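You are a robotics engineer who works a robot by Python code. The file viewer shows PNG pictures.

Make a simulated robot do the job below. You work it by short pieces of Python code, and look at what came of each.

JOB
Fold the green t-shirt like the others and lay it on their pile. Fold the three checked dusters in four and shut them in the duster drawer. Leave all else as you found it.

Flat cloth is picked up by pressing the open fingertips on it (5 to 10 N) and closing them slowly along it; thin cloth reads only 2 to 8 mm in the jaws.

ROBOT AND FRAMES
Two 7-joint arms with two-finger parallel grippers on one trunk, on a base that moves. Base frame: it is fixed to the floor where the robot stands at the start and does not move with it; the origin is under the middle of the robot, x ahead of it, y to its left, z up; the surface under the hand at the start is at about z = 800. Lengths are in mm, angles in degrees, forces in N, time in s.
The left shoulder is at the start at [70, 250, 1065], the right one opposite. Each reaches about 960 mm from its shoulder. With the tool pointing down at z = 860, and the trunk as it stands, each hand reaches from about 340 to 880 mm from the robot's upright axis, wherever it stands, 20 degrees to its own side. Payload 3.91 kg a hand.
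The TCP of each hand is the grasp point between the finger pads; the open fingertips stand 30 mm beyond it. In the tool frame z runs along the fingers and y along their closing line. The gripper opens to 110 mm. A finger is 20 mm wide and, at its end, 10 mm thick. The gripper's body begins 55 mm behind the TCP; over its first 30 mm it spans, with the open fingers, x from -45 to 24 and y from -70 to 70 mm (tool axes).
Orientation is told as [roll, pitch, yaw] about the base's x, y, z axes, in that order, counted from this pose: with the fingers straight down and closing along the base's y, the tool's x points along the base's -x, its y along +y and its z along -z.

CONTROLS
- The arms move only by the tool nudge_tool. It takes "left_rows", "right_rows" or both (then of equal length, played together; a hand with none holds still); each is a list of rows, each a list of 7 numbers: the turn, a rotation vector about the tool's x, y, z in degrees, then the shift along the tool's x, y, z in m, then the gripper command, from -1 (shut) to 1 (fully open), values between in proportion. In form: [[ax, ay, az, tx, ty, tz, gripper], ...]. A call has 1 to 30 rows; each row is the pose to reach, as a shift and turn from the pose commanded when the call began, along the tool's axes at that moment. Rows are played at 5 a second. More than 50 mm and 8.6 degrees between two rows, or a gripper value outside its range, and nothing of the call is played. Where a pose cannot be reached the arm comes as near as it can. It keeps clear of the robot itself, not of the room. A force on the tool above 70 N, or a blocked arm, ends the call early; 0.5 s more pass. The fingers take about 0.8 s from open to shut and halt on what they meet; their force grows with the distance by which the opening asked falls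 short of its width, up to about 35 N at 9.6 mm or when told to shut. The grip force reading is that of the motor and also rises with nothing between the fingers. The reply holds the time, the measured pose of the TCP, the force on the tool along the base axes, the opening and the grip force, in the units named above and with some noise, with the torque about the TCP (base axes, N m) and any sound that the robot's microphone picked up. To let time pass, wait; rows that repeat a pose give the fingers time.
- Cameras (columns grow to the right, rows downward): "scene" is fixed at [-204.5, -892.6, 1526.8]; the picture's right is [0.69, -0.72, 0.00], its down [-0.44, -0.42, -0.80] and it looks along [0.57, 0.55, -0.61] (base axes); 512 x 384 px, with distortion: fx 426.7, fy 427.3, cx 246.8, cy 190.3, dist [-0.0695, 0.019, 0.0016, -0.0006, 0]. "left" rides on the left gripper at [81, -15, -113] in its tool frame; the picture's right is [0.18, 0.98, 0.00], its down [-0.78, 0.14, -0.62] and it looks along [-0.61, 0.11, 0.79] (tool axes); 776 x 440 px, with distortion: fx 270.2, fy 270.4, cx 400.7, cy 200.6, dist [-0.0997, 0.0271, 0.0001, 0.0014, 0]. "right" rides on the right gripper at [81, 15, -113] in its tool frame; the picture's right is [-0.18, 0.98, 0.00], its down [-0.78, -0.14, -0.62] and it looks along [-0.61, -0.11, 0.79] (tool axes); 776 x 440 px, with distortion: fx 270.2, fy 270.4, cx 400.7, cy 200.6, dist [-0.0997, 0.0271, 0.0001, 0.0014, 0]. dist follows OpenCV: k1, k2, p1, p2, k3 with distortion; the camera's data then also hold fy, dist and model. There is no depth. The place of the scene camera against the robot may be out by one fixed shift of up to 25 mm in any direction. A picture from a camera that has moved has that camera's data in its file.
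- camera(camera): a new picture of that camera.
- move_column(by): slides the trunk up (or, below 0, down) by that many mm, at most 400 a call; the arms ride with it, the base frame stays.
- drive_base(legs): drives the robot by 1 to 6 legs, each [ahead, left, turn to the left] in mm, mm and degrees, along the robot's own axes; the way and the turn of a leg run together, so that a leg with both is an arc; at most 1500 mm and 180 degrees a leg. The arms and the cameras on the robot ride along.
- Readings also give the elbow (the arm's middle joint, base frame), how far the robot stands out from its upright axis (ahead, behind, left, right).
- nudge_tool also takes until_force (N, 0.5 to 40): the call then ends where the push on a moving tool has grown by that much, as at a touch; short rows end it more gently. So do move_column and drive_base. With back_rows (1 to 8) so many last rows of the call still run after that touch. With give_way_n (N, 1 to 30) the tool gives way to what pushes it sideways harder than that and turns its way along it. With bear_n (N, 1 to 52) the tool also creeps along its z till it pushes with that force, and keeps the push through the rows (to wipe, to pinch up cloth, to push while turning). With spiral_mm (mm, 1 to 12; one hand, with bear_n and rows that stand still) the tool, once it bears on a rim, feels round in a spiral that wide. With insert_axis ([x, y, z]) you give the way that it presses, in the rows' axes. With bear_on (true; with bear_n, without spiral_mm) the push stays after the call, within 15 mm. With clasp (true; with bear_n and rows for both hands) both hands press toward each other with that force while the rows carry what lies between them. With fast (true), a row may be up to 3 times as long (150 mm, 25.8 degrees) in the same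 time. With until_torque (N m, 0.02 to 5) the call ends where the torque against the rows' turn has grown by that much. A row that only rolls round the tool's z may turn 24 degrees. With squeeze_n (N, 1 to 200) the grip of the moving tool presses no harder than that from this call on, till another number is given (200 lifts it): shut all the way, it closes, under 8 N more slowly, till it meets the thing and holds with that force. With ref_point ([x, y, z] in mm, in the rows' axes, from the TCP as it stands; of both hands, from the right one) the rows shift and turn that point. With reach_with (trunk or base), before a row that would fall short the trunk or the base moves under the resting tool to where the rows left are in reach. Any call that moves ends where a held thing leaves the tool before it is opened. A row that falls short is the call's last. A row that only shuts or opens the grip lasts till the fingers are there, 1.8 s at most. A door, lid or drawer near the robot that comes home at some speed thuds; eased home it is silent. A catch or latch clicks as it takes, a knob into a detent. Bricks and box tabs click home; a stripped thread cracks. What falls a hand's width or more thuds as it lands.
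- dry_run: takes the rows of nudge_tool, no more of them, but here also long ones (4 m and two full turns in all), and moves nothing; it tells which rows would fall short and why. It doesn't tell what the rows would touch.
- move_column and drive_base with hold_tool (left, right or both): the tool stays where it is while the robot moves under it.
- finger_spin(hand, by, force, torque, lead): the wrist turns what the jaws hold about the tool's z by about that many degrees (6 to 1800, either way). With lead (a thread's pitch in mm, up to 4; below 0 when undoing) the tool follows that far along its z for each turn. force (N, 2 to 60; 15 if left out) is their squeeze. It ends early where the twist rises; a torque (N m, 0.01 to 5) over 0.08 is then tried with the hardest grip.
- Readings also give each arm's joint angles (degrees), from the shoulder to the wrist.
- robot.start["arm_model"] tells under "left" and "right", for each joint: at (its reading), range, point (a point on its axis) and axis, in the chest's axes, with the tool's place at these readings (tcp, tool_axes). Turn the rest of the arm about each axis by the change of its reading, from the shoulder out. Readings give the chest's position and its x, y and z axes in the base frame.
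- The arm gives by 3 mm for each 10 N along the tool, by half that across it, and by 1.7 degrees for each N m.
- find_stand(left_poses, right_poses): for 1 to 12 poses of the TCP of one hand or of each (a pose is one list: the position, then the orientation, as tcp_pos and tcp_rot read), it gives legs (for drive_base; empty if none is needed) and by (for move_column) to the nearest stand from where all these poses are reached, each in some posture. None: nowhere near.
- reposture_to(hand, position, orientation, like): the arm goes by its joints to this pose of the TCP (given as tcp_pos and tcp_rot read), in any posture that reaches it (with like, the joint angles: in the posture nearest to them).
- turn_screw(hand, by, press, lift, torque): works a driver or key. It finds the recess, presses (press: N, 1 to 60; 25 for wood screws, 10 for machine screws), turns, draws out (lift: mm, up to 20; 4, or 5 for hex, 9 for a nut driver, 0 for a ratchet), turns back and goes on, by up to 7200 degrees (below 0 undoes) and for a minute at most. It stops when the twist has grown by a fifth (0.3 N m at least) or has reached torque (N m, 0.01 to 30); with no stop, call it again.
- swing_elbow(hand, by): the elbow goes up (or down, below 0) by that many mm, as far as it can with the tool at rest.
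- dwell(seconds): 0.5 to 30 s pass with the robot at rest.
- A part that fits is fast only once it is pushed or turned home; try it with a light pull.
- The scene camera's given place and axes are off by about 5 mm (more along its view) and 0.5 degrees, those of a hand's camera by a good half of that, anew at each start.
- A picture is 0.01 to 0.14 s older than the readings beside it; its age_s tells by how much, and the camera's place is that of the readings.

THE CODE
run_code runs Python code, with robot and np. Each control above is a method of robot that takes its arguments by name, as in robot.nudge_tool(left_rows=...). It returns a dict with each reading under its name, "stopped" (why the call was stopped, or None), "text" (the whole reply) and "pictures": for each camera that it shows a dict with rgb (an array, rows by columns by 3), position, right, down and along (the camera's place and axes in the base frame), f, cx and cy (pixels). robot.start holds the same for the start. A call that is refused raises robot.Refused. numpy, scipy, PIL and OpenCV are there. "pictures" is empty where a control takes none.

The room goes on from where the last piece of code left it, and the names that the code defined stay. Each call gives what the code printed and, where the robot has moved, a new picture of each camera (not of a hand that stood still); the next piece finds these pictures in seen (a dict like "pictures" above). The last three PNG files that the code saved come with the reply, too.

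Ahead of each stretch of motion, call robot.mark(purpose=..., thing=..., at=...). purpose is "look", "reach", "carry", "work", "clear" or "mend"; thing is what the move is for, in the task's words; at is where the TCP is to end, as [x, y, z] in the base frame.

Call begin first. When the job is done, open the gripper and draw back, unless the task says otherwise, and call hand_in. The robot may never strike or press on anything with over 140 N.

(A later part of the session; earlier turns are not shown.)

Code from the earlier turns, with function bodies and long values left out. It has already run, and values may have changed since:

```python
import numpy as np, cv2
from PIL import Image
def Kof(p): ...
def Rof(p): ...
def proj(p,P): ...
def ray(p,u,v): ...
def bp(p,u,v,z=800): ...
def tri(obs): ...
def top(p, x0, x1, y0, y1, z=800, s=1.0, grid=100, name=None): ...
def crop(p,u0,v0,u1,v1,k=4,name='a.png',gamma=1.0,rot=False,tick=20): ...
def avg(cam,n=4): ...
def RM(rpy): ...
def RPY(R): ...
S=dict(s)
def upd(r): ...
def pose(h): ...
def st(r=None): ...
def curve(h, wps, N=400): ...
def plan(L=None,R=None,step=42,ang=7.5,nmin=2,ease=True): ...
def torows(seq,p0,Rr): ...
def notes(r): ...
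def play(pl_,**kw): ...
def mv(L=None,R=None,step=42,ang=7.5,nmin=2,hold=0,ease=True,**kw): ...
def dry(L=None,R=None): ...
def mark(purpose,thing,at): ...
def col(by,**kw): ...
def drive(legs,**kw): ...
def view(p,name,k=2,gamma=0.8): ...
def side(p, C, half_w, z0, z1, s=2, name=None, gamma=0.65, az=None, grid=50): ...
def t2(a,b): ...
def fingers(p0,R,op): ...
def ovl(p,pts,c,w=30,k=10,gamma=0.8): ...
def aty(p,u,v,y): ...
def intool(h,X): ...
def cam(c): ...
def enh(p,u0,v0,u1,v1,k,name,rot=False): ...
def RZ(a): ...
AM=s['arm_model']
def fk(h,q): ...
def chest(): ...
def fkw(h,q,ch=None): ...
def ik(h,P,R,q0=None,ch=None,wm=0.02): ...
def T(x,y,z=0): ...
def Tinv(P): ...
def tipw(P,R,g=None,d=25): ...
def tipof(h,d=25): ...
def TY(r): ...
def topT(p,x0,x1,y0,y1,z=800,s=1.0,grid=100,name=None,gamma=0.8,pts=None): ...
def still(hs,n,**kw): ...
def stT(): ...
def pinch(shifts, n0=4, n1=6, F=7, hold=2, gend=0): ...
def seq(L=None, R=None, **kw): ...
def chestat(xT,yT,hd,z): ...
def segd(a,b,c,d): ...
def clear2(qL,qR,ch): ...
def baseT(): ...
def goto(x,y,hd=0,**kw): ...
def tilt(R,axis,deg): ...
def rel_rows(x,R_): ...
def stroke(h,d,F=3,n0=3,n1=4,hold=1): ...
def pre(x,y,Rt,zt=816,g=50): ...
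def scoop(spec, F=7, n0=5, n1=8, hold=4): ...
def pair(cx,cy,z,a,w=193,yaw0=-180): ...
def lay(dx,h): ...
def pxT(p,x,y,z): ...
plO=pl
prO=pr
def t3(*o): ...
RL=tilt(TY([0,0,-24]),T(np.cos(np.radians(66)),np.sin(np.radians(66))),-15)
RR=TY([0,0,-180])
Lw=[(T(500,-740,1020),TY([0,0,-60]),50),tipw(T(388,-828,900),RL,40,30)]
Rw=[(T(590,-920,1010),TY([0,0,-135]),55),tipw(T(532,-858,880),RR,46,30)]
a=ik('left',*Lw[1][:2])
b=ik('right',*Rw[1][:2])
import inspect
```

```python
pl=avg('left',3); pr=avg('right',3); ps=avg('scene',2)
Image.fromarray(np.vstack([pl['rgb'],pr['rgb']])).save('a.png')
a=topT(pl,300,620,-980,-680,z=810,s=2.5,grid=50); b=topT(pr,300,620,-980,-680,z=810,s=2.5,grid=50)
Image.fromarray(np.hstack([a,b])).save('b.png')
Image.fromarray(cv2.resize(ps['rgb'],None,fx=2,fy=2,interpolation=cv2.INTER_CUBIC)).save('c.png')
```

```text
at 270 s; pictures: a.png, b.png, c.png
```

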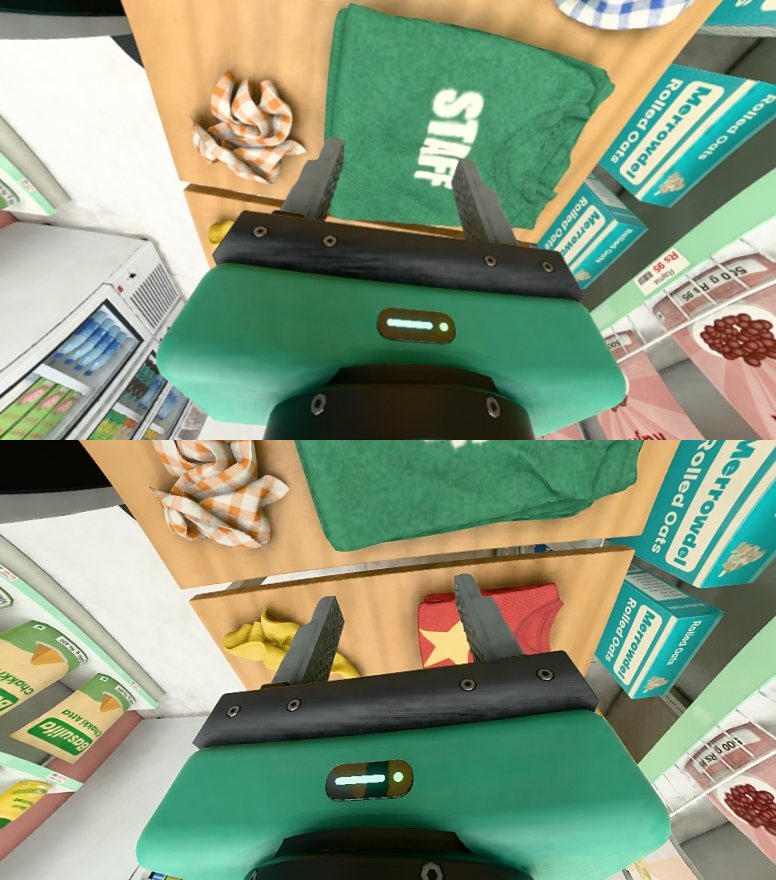

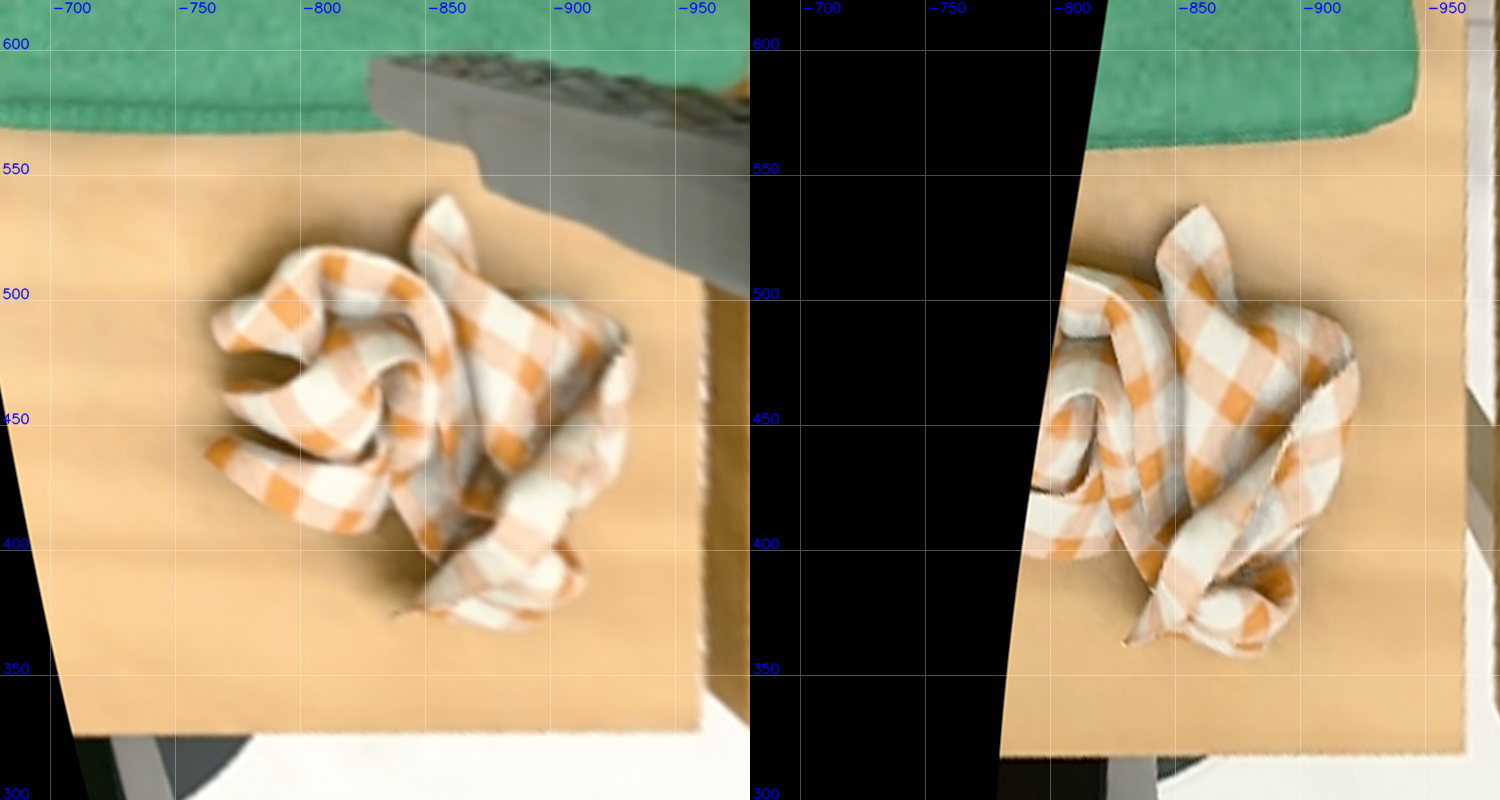

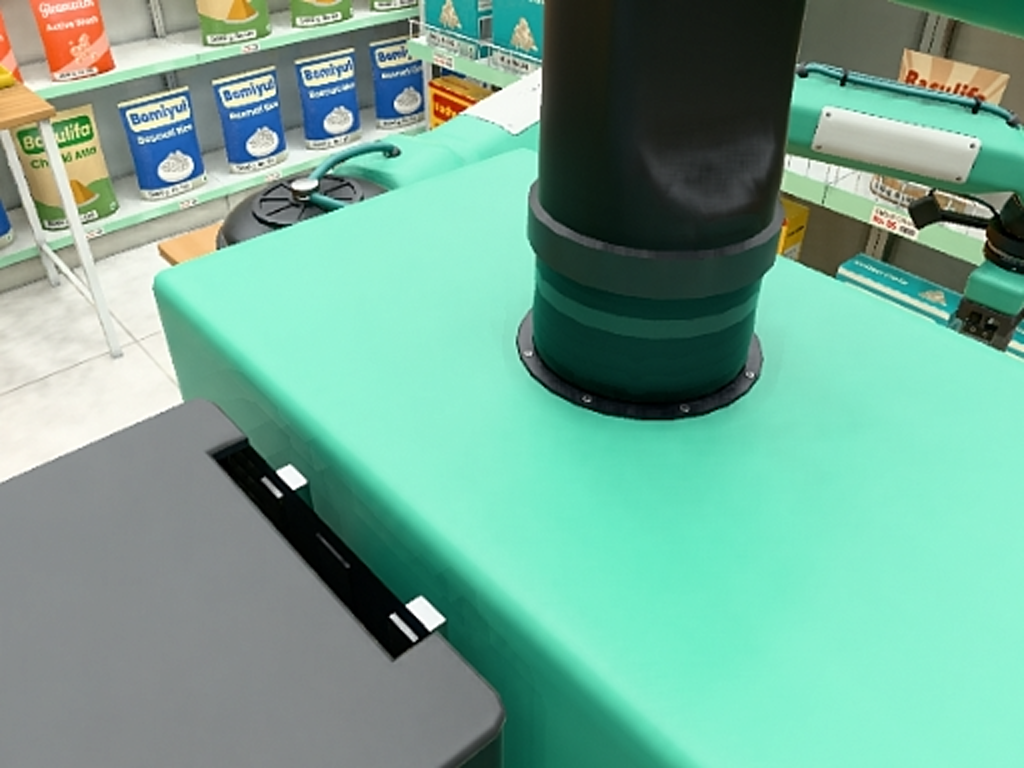

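```python
mark('reach','orange checked duster',T(460,-845,830))
r=mv(Lw,Rw); stT()
pl=avg('left',3); pr=avg('right',3)
Image.fromarray(np.vstack([pl['rgb'],pr['rgb']])).save('a.png')
a=topT(pl,320,600,-960,-720,z=815,s=3,grid=50); b=topT(pr,320,600,-960,-720,z=805,s=3,grid=50)
Image.fromarray(np.hstack([a,b])).save('b.png')
```

```text
> left joints allow a turn about the tool's z of: [240.0, -120.0]
  > right joints allow a turn about the tool's z of: [120.0, -250.0]
L T [ 381.8 -824.7  928.9] [0.2, -15.2, -28.7] F [0.2, 0.3, 0.3] op 40.5 0.1 q [79, 11, -106, 122, 56, -82, 92]
R T [ 532.2 -858.2  909.8] [-0.1, -0.1, 175.3] F [0.5, 0.6, -0.4] op 46.8 0.1 q [70, 31, -89, 104, -109, 85, 74]
at 273 s; pictures: scene, right, left, a.png, b.png
```

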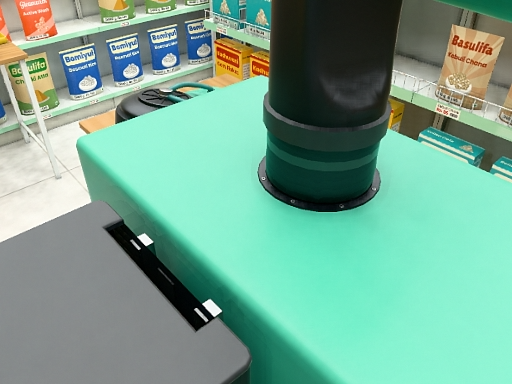

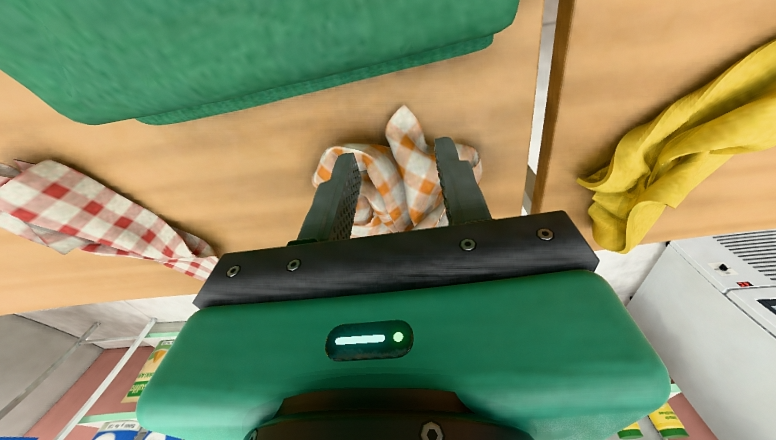

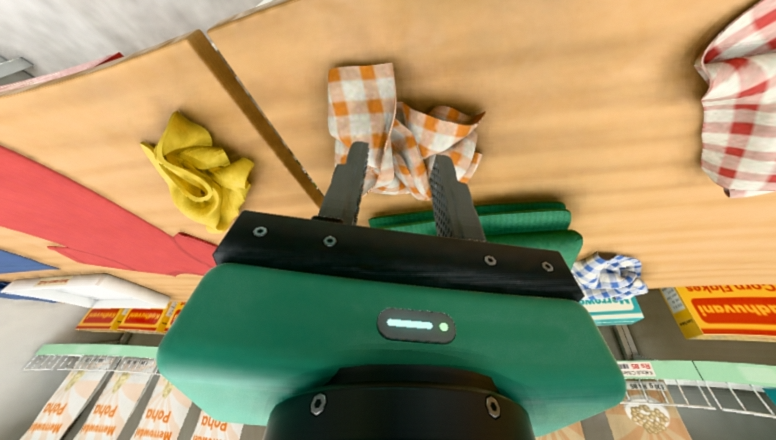

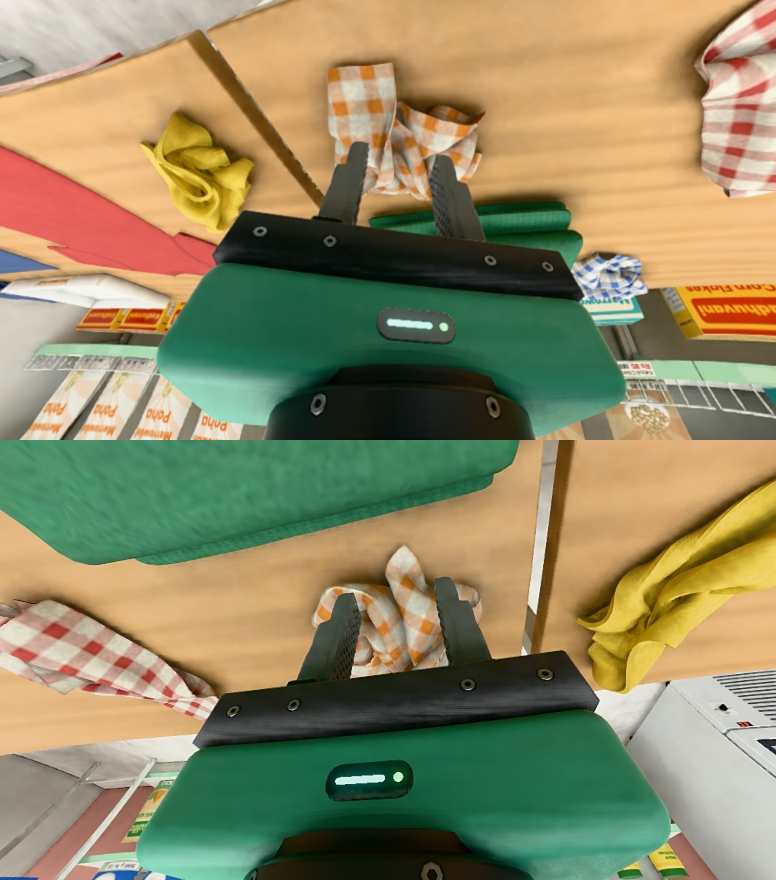

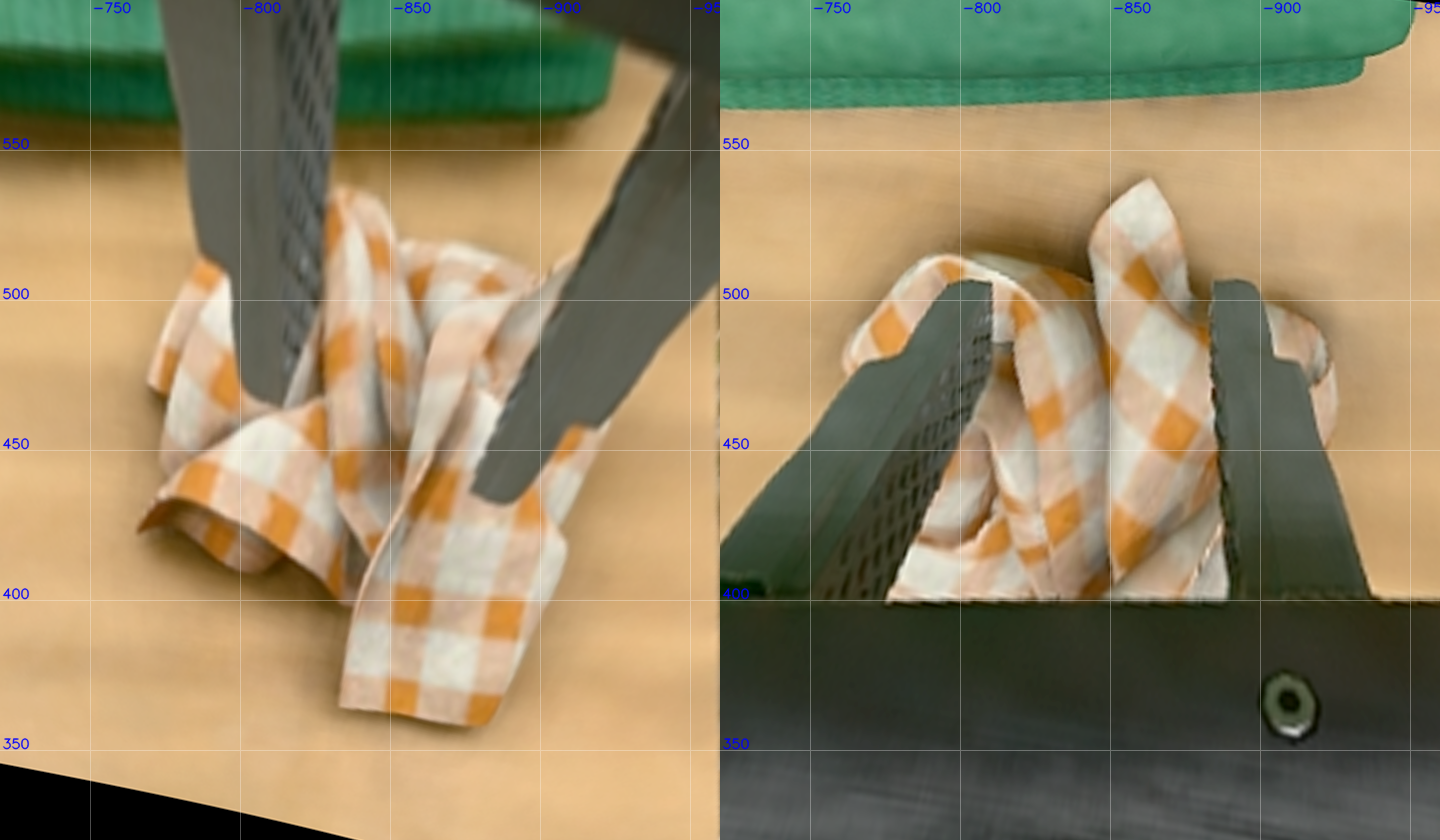

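```python
plO2,prO2=pl,pr
crop(pl,300,40,510,210,k=6,name='a.png',rot=True,gamma=0.9)
crop(plO,*[int(v) for v in np.r_[pxT(plO,450,-840,815)-[90,80],pxT(plO,450,-840,815)+[90,80]].clip(0)],k=6,name='b.png',gamma=0.9)
crop(prO,*[int(v) for v in np.r_[pxT(prO,450,-840,815)-[90,80],pxT(prO,450,-840,815)+[90,80]].clip(0)],k=6,name='c.png',gamma=0.9)
for q in (pl,plO,prO): print(Tinv(q['position']).round(), pxT(q,380,-827,822), pxT(q,392,-833,815))
```

```text
[ 276. -795. 1017.] [403.64  83.92] [400.23  94.16]
[ 751. -602. 1171.] [131.94 138.27] [144.92 140.94]
[ 780. -794. 1168.] [118.11 105.1 ] [132.63 106.02]
at 273 s; pictures: a.png, b.png, c.png
```

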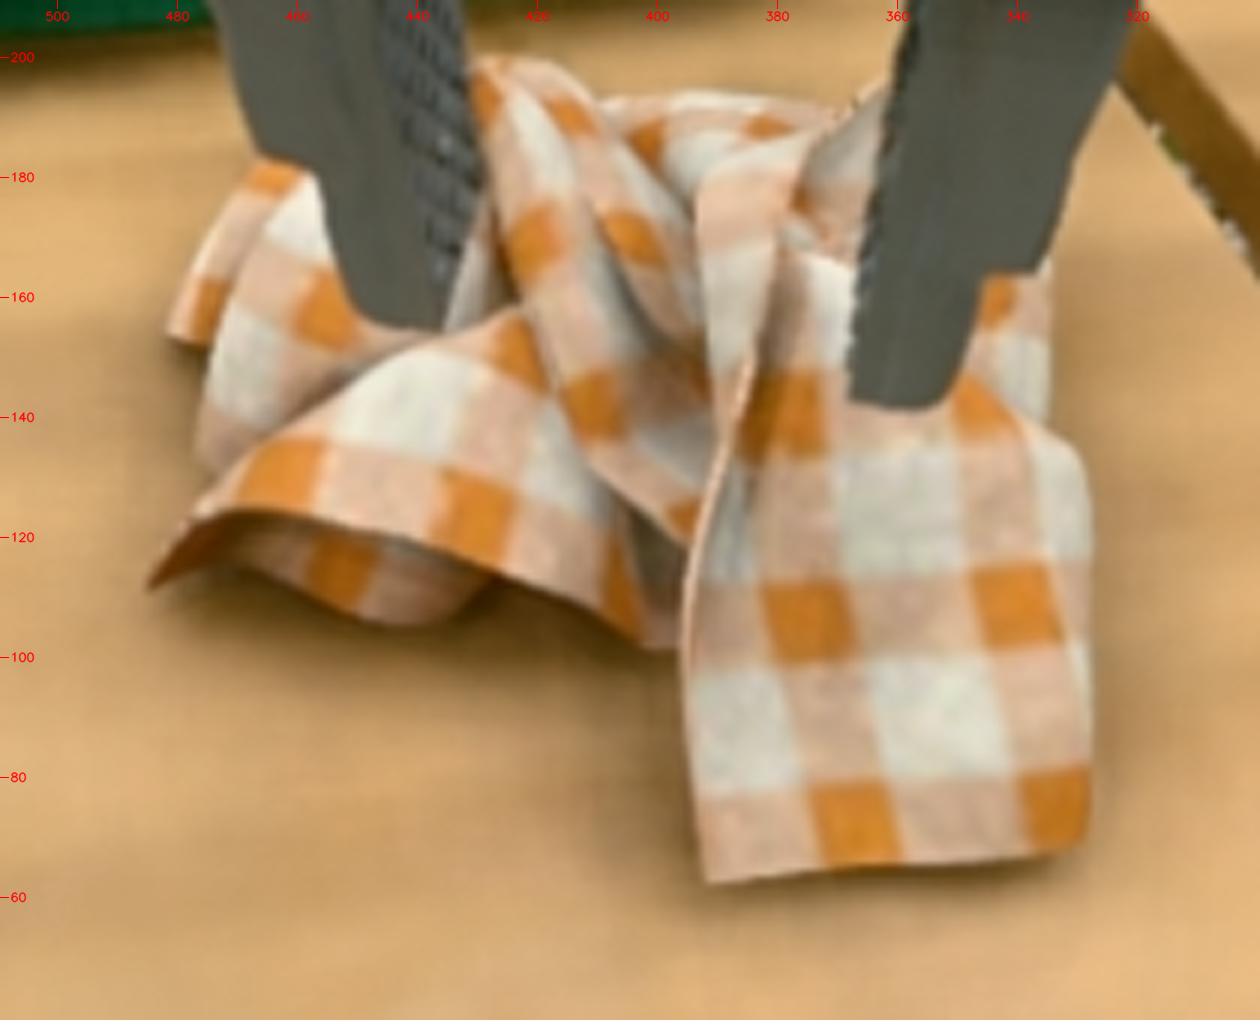

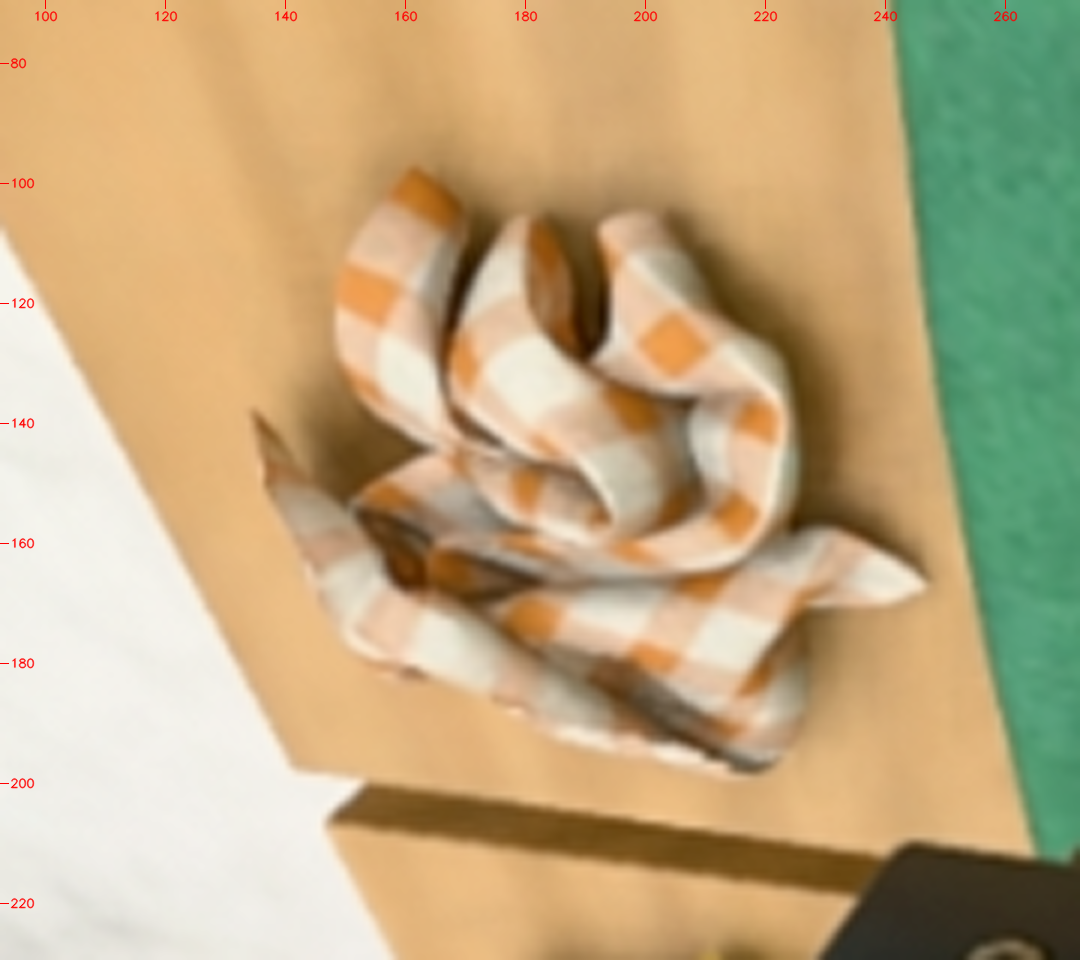

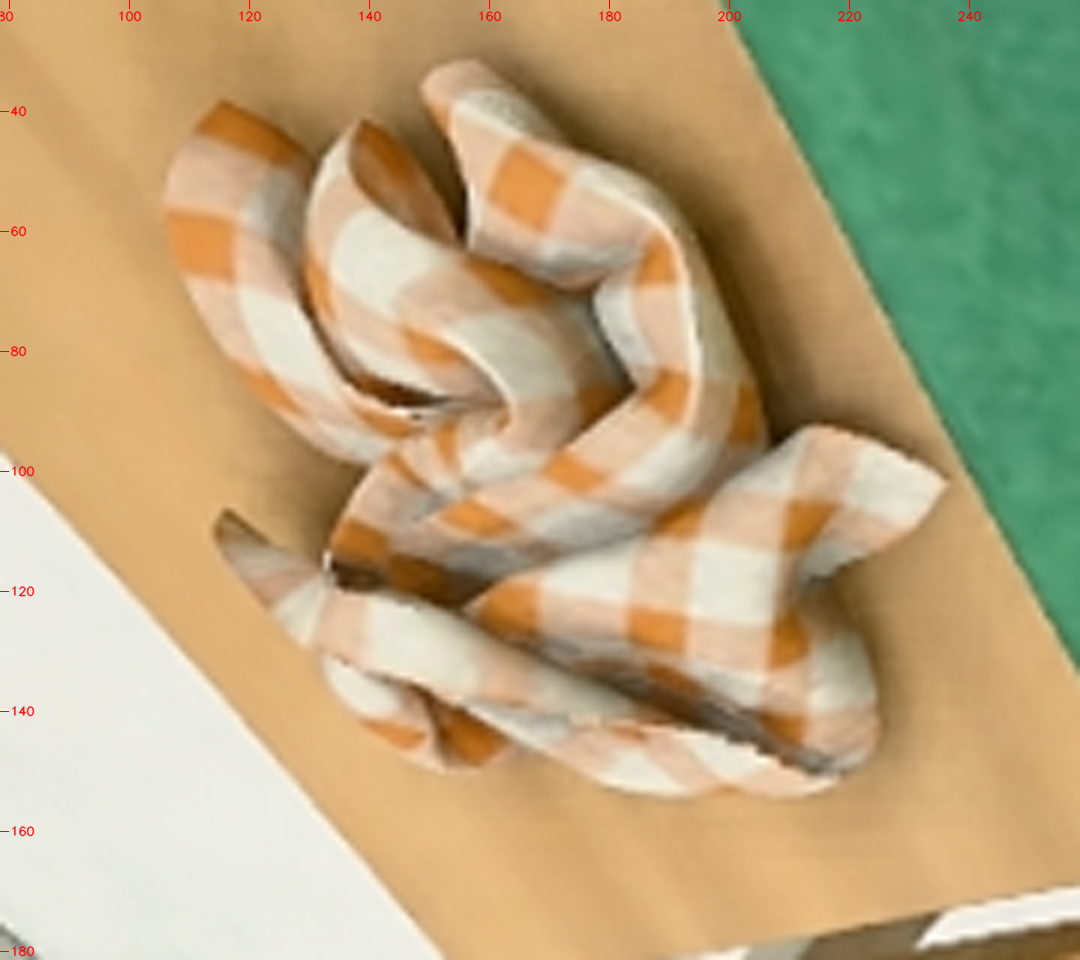

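```python
t3((pl,392,62.5),(plO,134.5,138),(prO,116,106.5))
t3((pl,392,62.5),(prO,116,106.5))
t3((pl,485,111),(plO,161.5,97.5),(prO,115.5,38.5))
t3((pr,403,104),(plO,247.5,167),(prO,236.5,102))
# bottom edge of flap
for z in (802,810,820): print(z,[Tinv(bp(pl,u,v,z)).round() for u,v in ((392,62.5),(329,69),(394,78),(395,99),(393,112),(388,135),(376,105))])
crop(pr,330,80,490,200,k=6,name='a.png')
```

```text
[ 368. -832.  811.] [1.7, 4.3, 4.6]
[ 365. -831.  814.] [2.0, 2.0]
[ 431. -762.  805.] [2.1, 4.0, 5.0]
[ 542. -862.  806.] [0.7, 2.7, 2.7]
802 [array([ 370., -835.,  802.]), array([ 364., -887.,  802.]), array([ 384., -837.,  802.]), array([ 403., -841.,  802.]), array([ 416., -846.,  802.]), array([ 441., -858.,  802.]), array([ 405., -860.,  802.])]
810 [array([ 367., -834.,  810.]), array([ 360., -884.,  810.]), array([ 380., -835.,  810.]), array([ 398., -839.,  810.]), array([ 411., -845.,  810.]), array([ 435., -856.,  810.]), array([ 401., -857.,  810.])]
820 [array([ 363., -832.,  820.]), array([ 356., -880.,  820.]), array([ 375., -833.,  820.]), array([ 392., -837.,  820.]), array([ 404., -842.,  820.]), array([ 427., -853.,  820.]), array([ 395., -854.,  820.])]
at 273 s; pictures: a.png
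```

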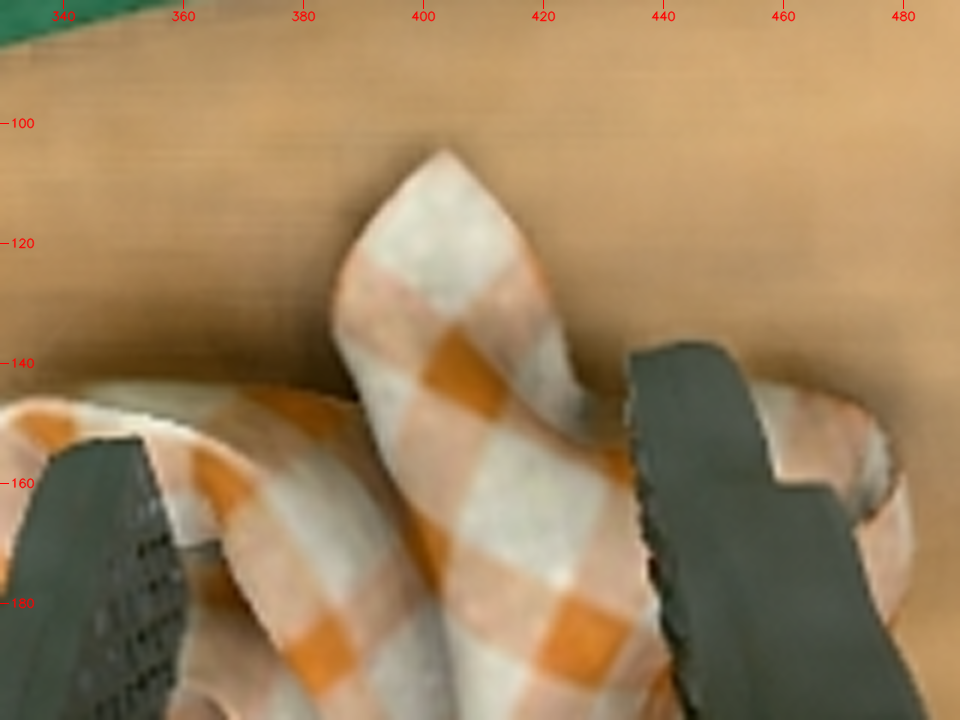

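```python
az=78
RL=tilt(TY([0,0,az-90]),T(np.cos(np.radians(az)),np.sin(np.radians(az)),0),-12)
print(RL[:,2].round(2))
r=mv([tipw(T(384,-836,850),RL,40,30),tipw(T(384,-837,809),RL,40,30)],[tipw(T(530,-860,845),RR,46,30),tipw(T(529,-860,807),RR,46,30)],step=30)
stT()
pl=avg('left',2); pr=avg('right',2)
a=crop(pl,300,60,510,220,k=4,name=None,rot=True); b=crop(pr,300,60,510,220,k=4,name=None)
Image.fromarray(np.hstack([a,b])).save('a.png')
```

```text
[ 0.2  -0.06 -0.98]
  > left joints allow a turn about the tool's z of: [210.0, -140.0]
  > right joints allow a turn about the tool's z of: [130.0, -250.0]
L T [ 376.2 -836.4  836.9] [0.1, -12.0, -17.4] F [0.4, 1.3, 0.1] op 40.5 0.1 q [69, 8, -110, 112, 50, -80, 101]
R T [ 528.5 -860.7  838.2] [0.4, 0.1, 174.9] F [0.0, 0.0, -0.8] op 46.8 0.0 q [64, 30, -92, 99, -115, 80, 73]
at 274 s; pictures: scene, right, left, a.png
```

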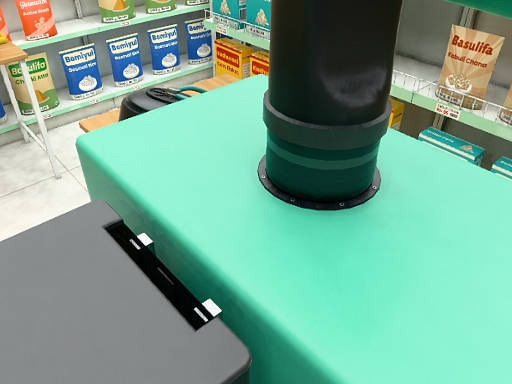

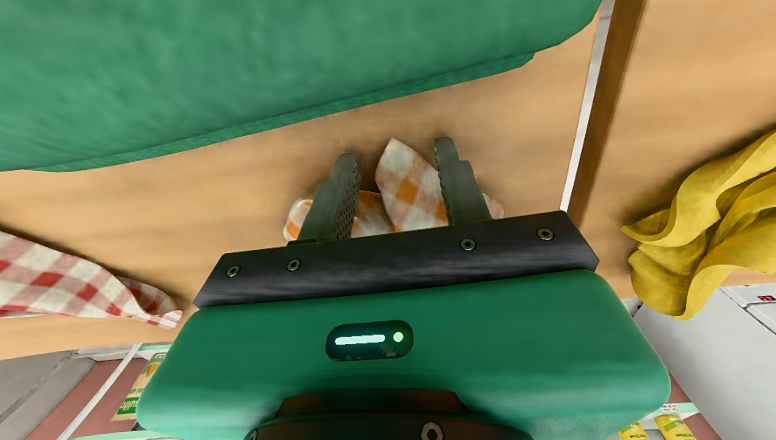

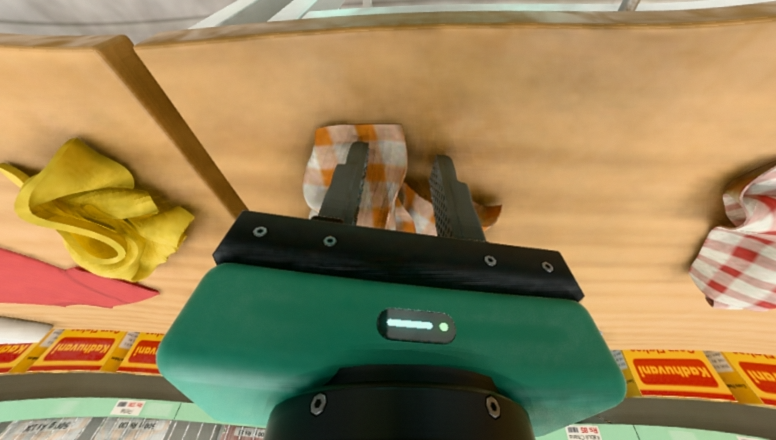

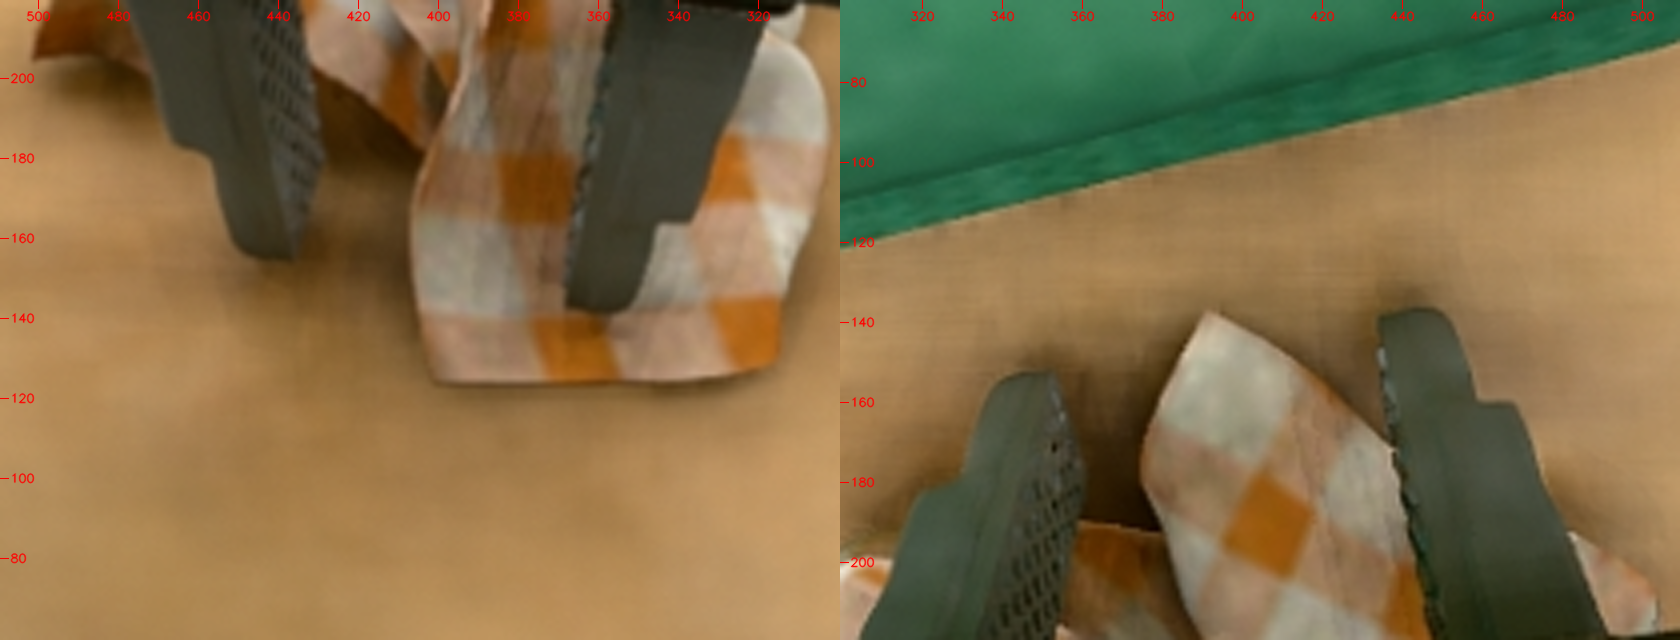

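```python
r=pinch({'left':T(-1,-5,0),'right':T(-3,-1,0)},n0=4,n1=6,F=6,hold=4); stT()
pL,RLc=pose('left'); pR,RRc=pose('right')
r=mv([(pL+[0,0,60],RLc,0)],[(pR+[0,0,60],RRc,0)],step=30); stT()
pl=avg('left',2); pr=avg('right',2)
a=crop(pl,300,40,510,220,k=4,name=None,rot=True); b=crop(pr,300,40,510,220,k=4,name=None)
Image.fromarray(np.hstack([a,b])).save('a.png')
```

```text
> left joints allow a turn about the tool's z of: [210.0, -140.0]
  > right joints allow a turn about the tool's z of: [130.0, -250.0]
L T [ 377.3 -840.5  833.7] [-0.2, -11.9, -17.1] F [0.2, 0.2, 3.7] op 2.3 7.8 q [68, 7, -110, 110, 49, -80, 100]
R T [ 527.8 -861.8  829.5] [-0.1, 0.0, 174.9] F [1.4, 0.8, 7.6] op 1.8 28.2 q [64, 30, -92, 99, -116, 79, 72]
  > left joints allow a turn about the tool's z of: [270.0, -110.0]
  > right joints allow a turn about the tool's z of: [120.0, -250.0]
  off left 4.4
L T [ 378.7 -840.8  889.6] [-0.1, -11.8, -17.1] F [-0.1, -0.8, 0.3] op 1.9 7.4 q [72, 8, -105, 115, 54, -84, 101]
R T [ 524.5 -862.5  888.1] [-0.1, -0.1, 174.8] F [-0.6, 0.2, 0.1] op 1.8 28.5 q [67, 31, -89, 104, -112, 84, 74]
at 294 s; pictures: scene, right, left, a.png
```

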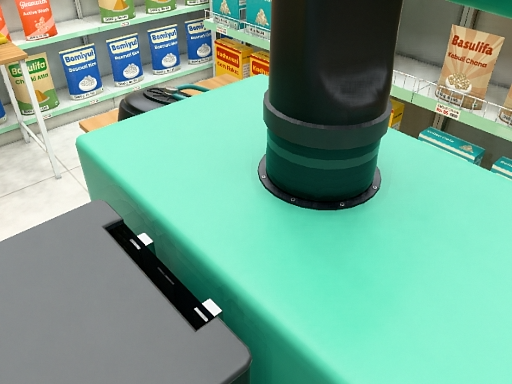

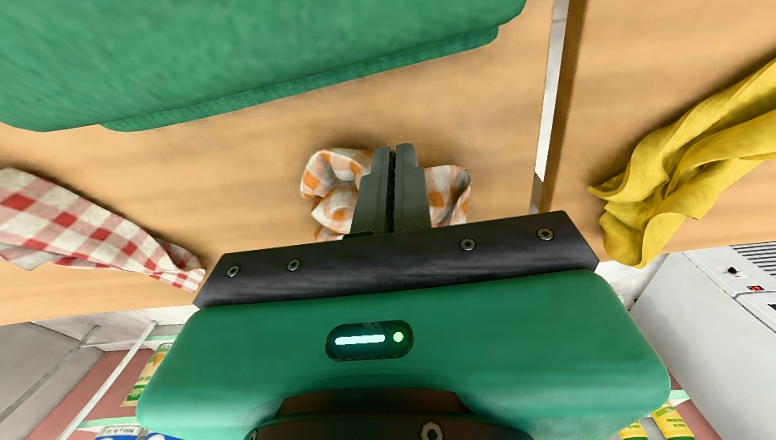

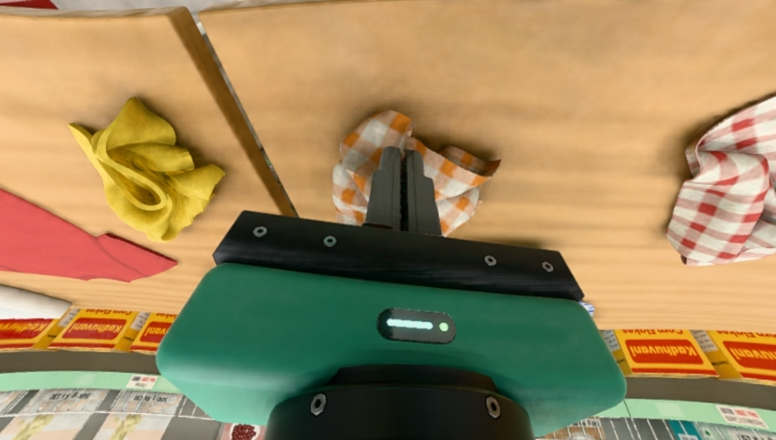

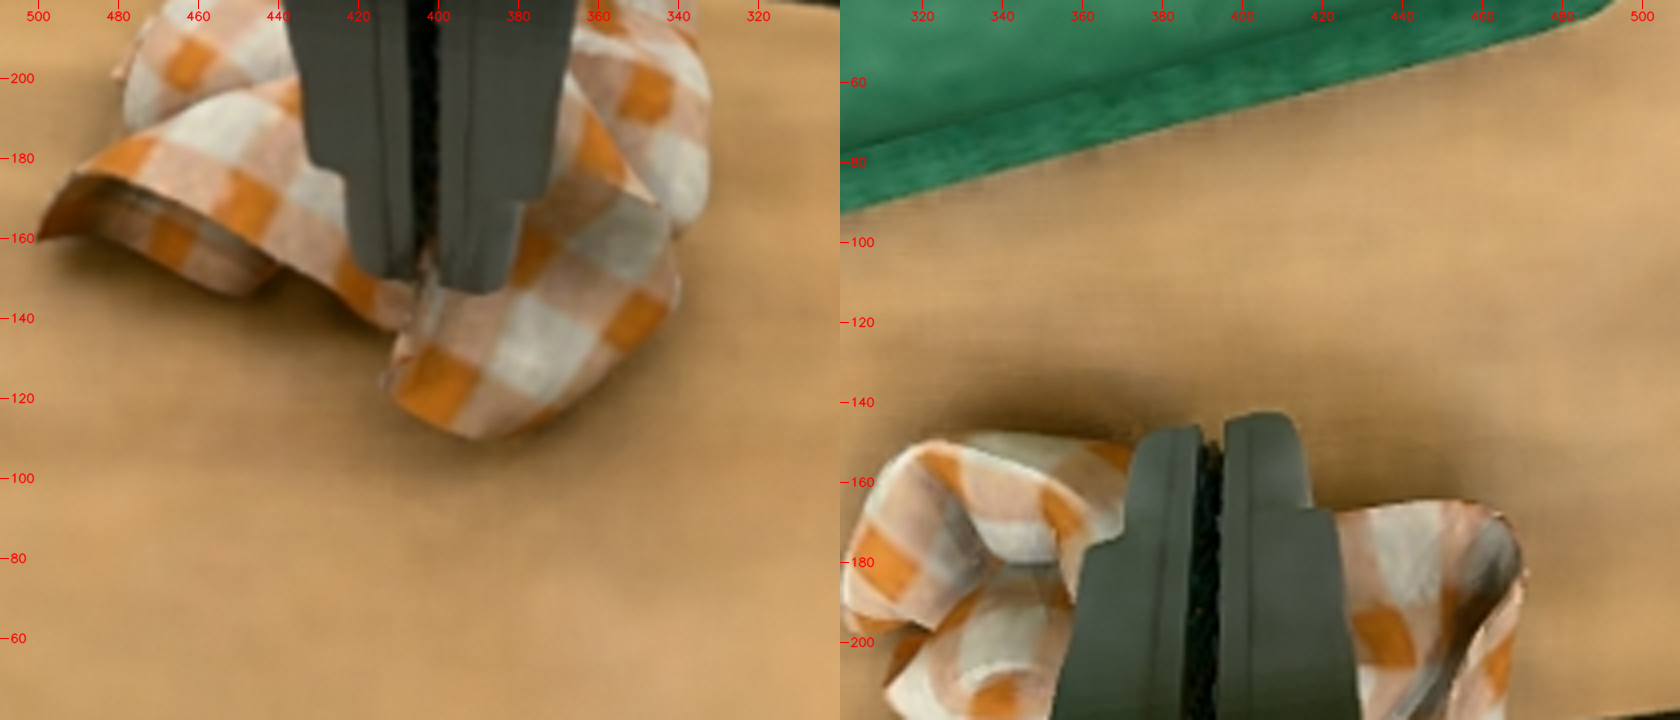

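```python
print({k:v for k,v in S.items() if 'chest' in k or 'stands' in k or 'out' in k})
def pairw(cx,cy,z,a,w,yl,yr,g=0):
    # a: azimuth (T frame) of the direction from right hand to left hand
    d=np.array([np.cos(np.radians(a)),np.sin(np.radians(a))])*w/2
    return (T(cx+d[0],cy+d[1],z),TY([0,0,yl]),g),(T(cx-d[0],cy-d[1],z),TY([0,0,yr]),g)
W=[pairw(460,-830,1010,150,180,-30,-205),pairw(460,-800,1130,115,210,-65,-245),pairw(460,-780,1210,90,230,-90,-270)]
dry([w[0] for w in W],[w[1] for w in W])
for w in W:
    a=ik('left',w[0][0],w[0][1]); b=ik('right',w[1][0],w[1][1]); print(a,b,clear2(a[0],b[0],None))
```

```text
{'stands out': [629.0, 290.0, 359.0, 506.0], 'chest position': [-54.8, -768.4, 1260.6], 'chest axes': [[0.9965, -0.0833, -0.004], [0.0833, 0.9965, 0.0007], [0.0039, -0.001, 1.0]], "left joints allow a turn about the tool's z of": [270.0, -110.0], "right joints allow a turn about the tool's z of": [120.0, -250.0]}
every row is in reach
(array([ 87.,  16., -97., 122.,  83., -85.,  76.]), 0.0, 0.0, array([ 427., -463., 1235.])) (array([ 82.,  34., -90., 107., -97.,  88.,  99.]), 0.0, 0.0, array([  312., -1255.,  1215.])) 184
(array([ 98.,  30., -89., 125.,  99., -91.,  30.]), 0.0, 0.0, array([ 397., -369., 1313.])) (array([ 99.,  38., -92., 115., -82.,  91., 141.]), 0.0, 0.0, array([  292., -1279.,  1313.])) 206
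(array([106.,  36., -86., 117., 108., -96.,  -7.]), 0.0, 0.0, array([ 372., -335., 1356.])) (array([ 127.,   37., -110.,  119.,  -62.,   80.,  164.]), 0.0, 0.0, array([  238., -1266.,  1458.])) 236
at 294 s; pictures: scene
```

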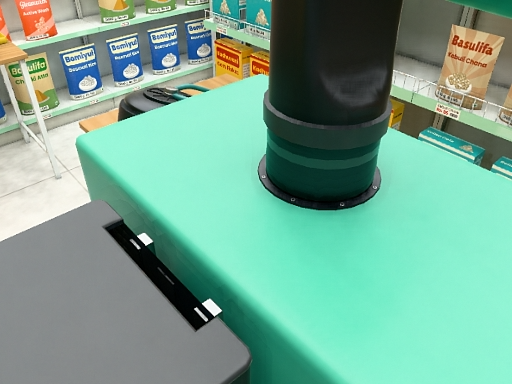

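```python
print(AM['right']['range'])
mark('carry','orange checked duster',T(480,-170,1200))
W=[pairw(460,-830,1010,150,180,-30,-205),pairw(465,-800,1130,115,210,-65,-240),pairw(480,-780,1205,90,230,-90,-258)]
r=mv([w[0] for w in W],[w[1] for w in W],squeeze_n=200); stT()
pl=avg('left',2); pr=avg('right',2)
Image.fromarray(np.vstack([pl['rgb'],pr['rgb']])).save('a.png')
```

```text
[[-66.0, 170.0], [-23.0, 147.0], [-147.0, 147.0], [2.0, 144.0], [-164.0, 164.0], [-115.0, 115.0], [-172.0, 172.0]]
  > left joints allow a turn about the tool's z of: [160.0, -210.0]
  > right joints allow a turn about the tool's z of: [10.0, -330.0]
L T [ 478.5 -663.9 1204.9] [-0.2, -0.2, -94.5] F [-0.9, -0.2, -0.8] op 1.9 7.2 q [100, 35, -79, 116, 104, -101, -7]
R T [ 478.9 -892.2 1204.2] [-0.1, 0.2, 97.8] F [-0.7, -0.5, -0.8] op 1.8 27.8 q [103, 38, -83, 117, -75, 98, 158]
at 299 s; pictures: scene, right, left, a.png
```

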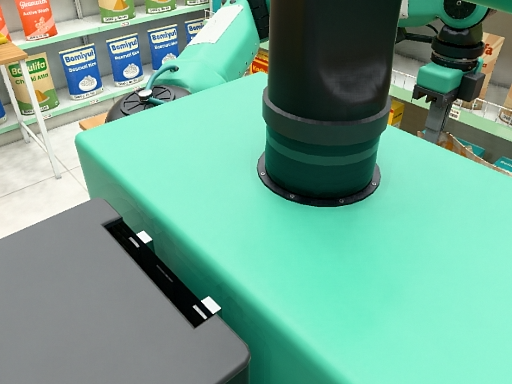

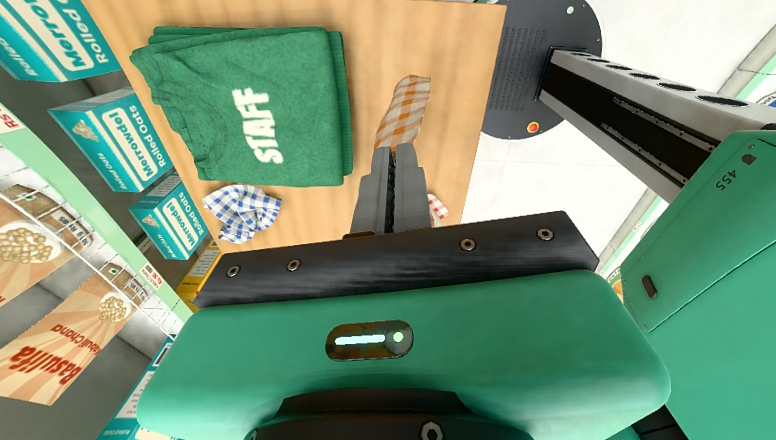

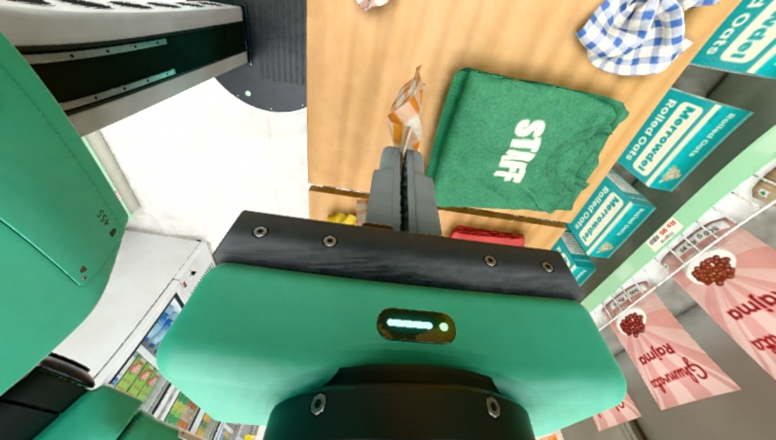

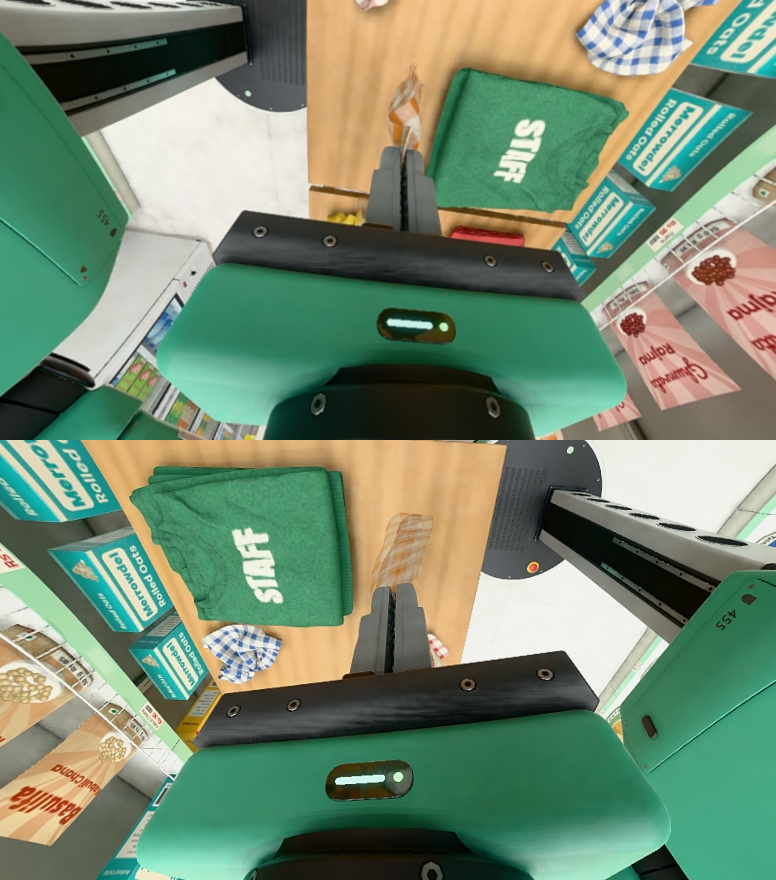

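```python
pl=cam('left'); pr=cam('right')
for z in (850,880,910): print(z,Tinv(bp(pl,419,66,z)).round(),Tinv(bp(pr,431,78,z)).round())
print([k for k in S.keys()])
r=goto(20,-170); stT()
ps=avg('scene',3)
Image.fromarray(cv2.resize(ps['rgb'],None,fx=2.5,fy=2.5,interpolation=cv2.INTER_CUBIC)).save('a.png')
```

```text
850 [ 505. -667.  850.] [ 430. -868.  850.]
880 [ 503. -662.  880.] [ 433. -875.  880.]
910 [ 500. -656.  910.] [ 437. -881.  910.]
['stopped', 'text', 't', 'left_tcp_pos', 'left_tcp_rot', 'left_ft_force', 'left_torque', 'left_opening', 'left_finger_force', 'left_joint angles', 'left_elbow', 'right_tcp_pos', 'right_tcp_rot', 'right_ft_force', 'right_torque', 'right_opening', 'right_finger_force', 'right_joint angles', 'right_elbow', 'trunk travel left (down, up)', 'robot x, y, heading', 'stands out', 'chest position', 'chest axes', 'pictures', 'arm_model', "left joints allow a turn about the tool's z of", 'left_mean force', 'right_mean force', "right joints allow a turn about the tool's z of"]
base T [  19.  -169.     0.1]
L T [ 493.1  -63.2 1205.4] [-0.2, -0.2, -94.5] F [0.8, 0.7, -0.3] op 1.9 7.6 q [100, 35, -79, 116, 104, -101, -7]
R T [ 496.7 -290.7 1203.2] [-0.2, 0.2, 97.3] F [-0.3, -0.9, -0.2] op 1.8 28.4 q [103, 38, -83, 117, -75, 98, 158]
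at 306 s; pictures: scene, right, left, a.png
```

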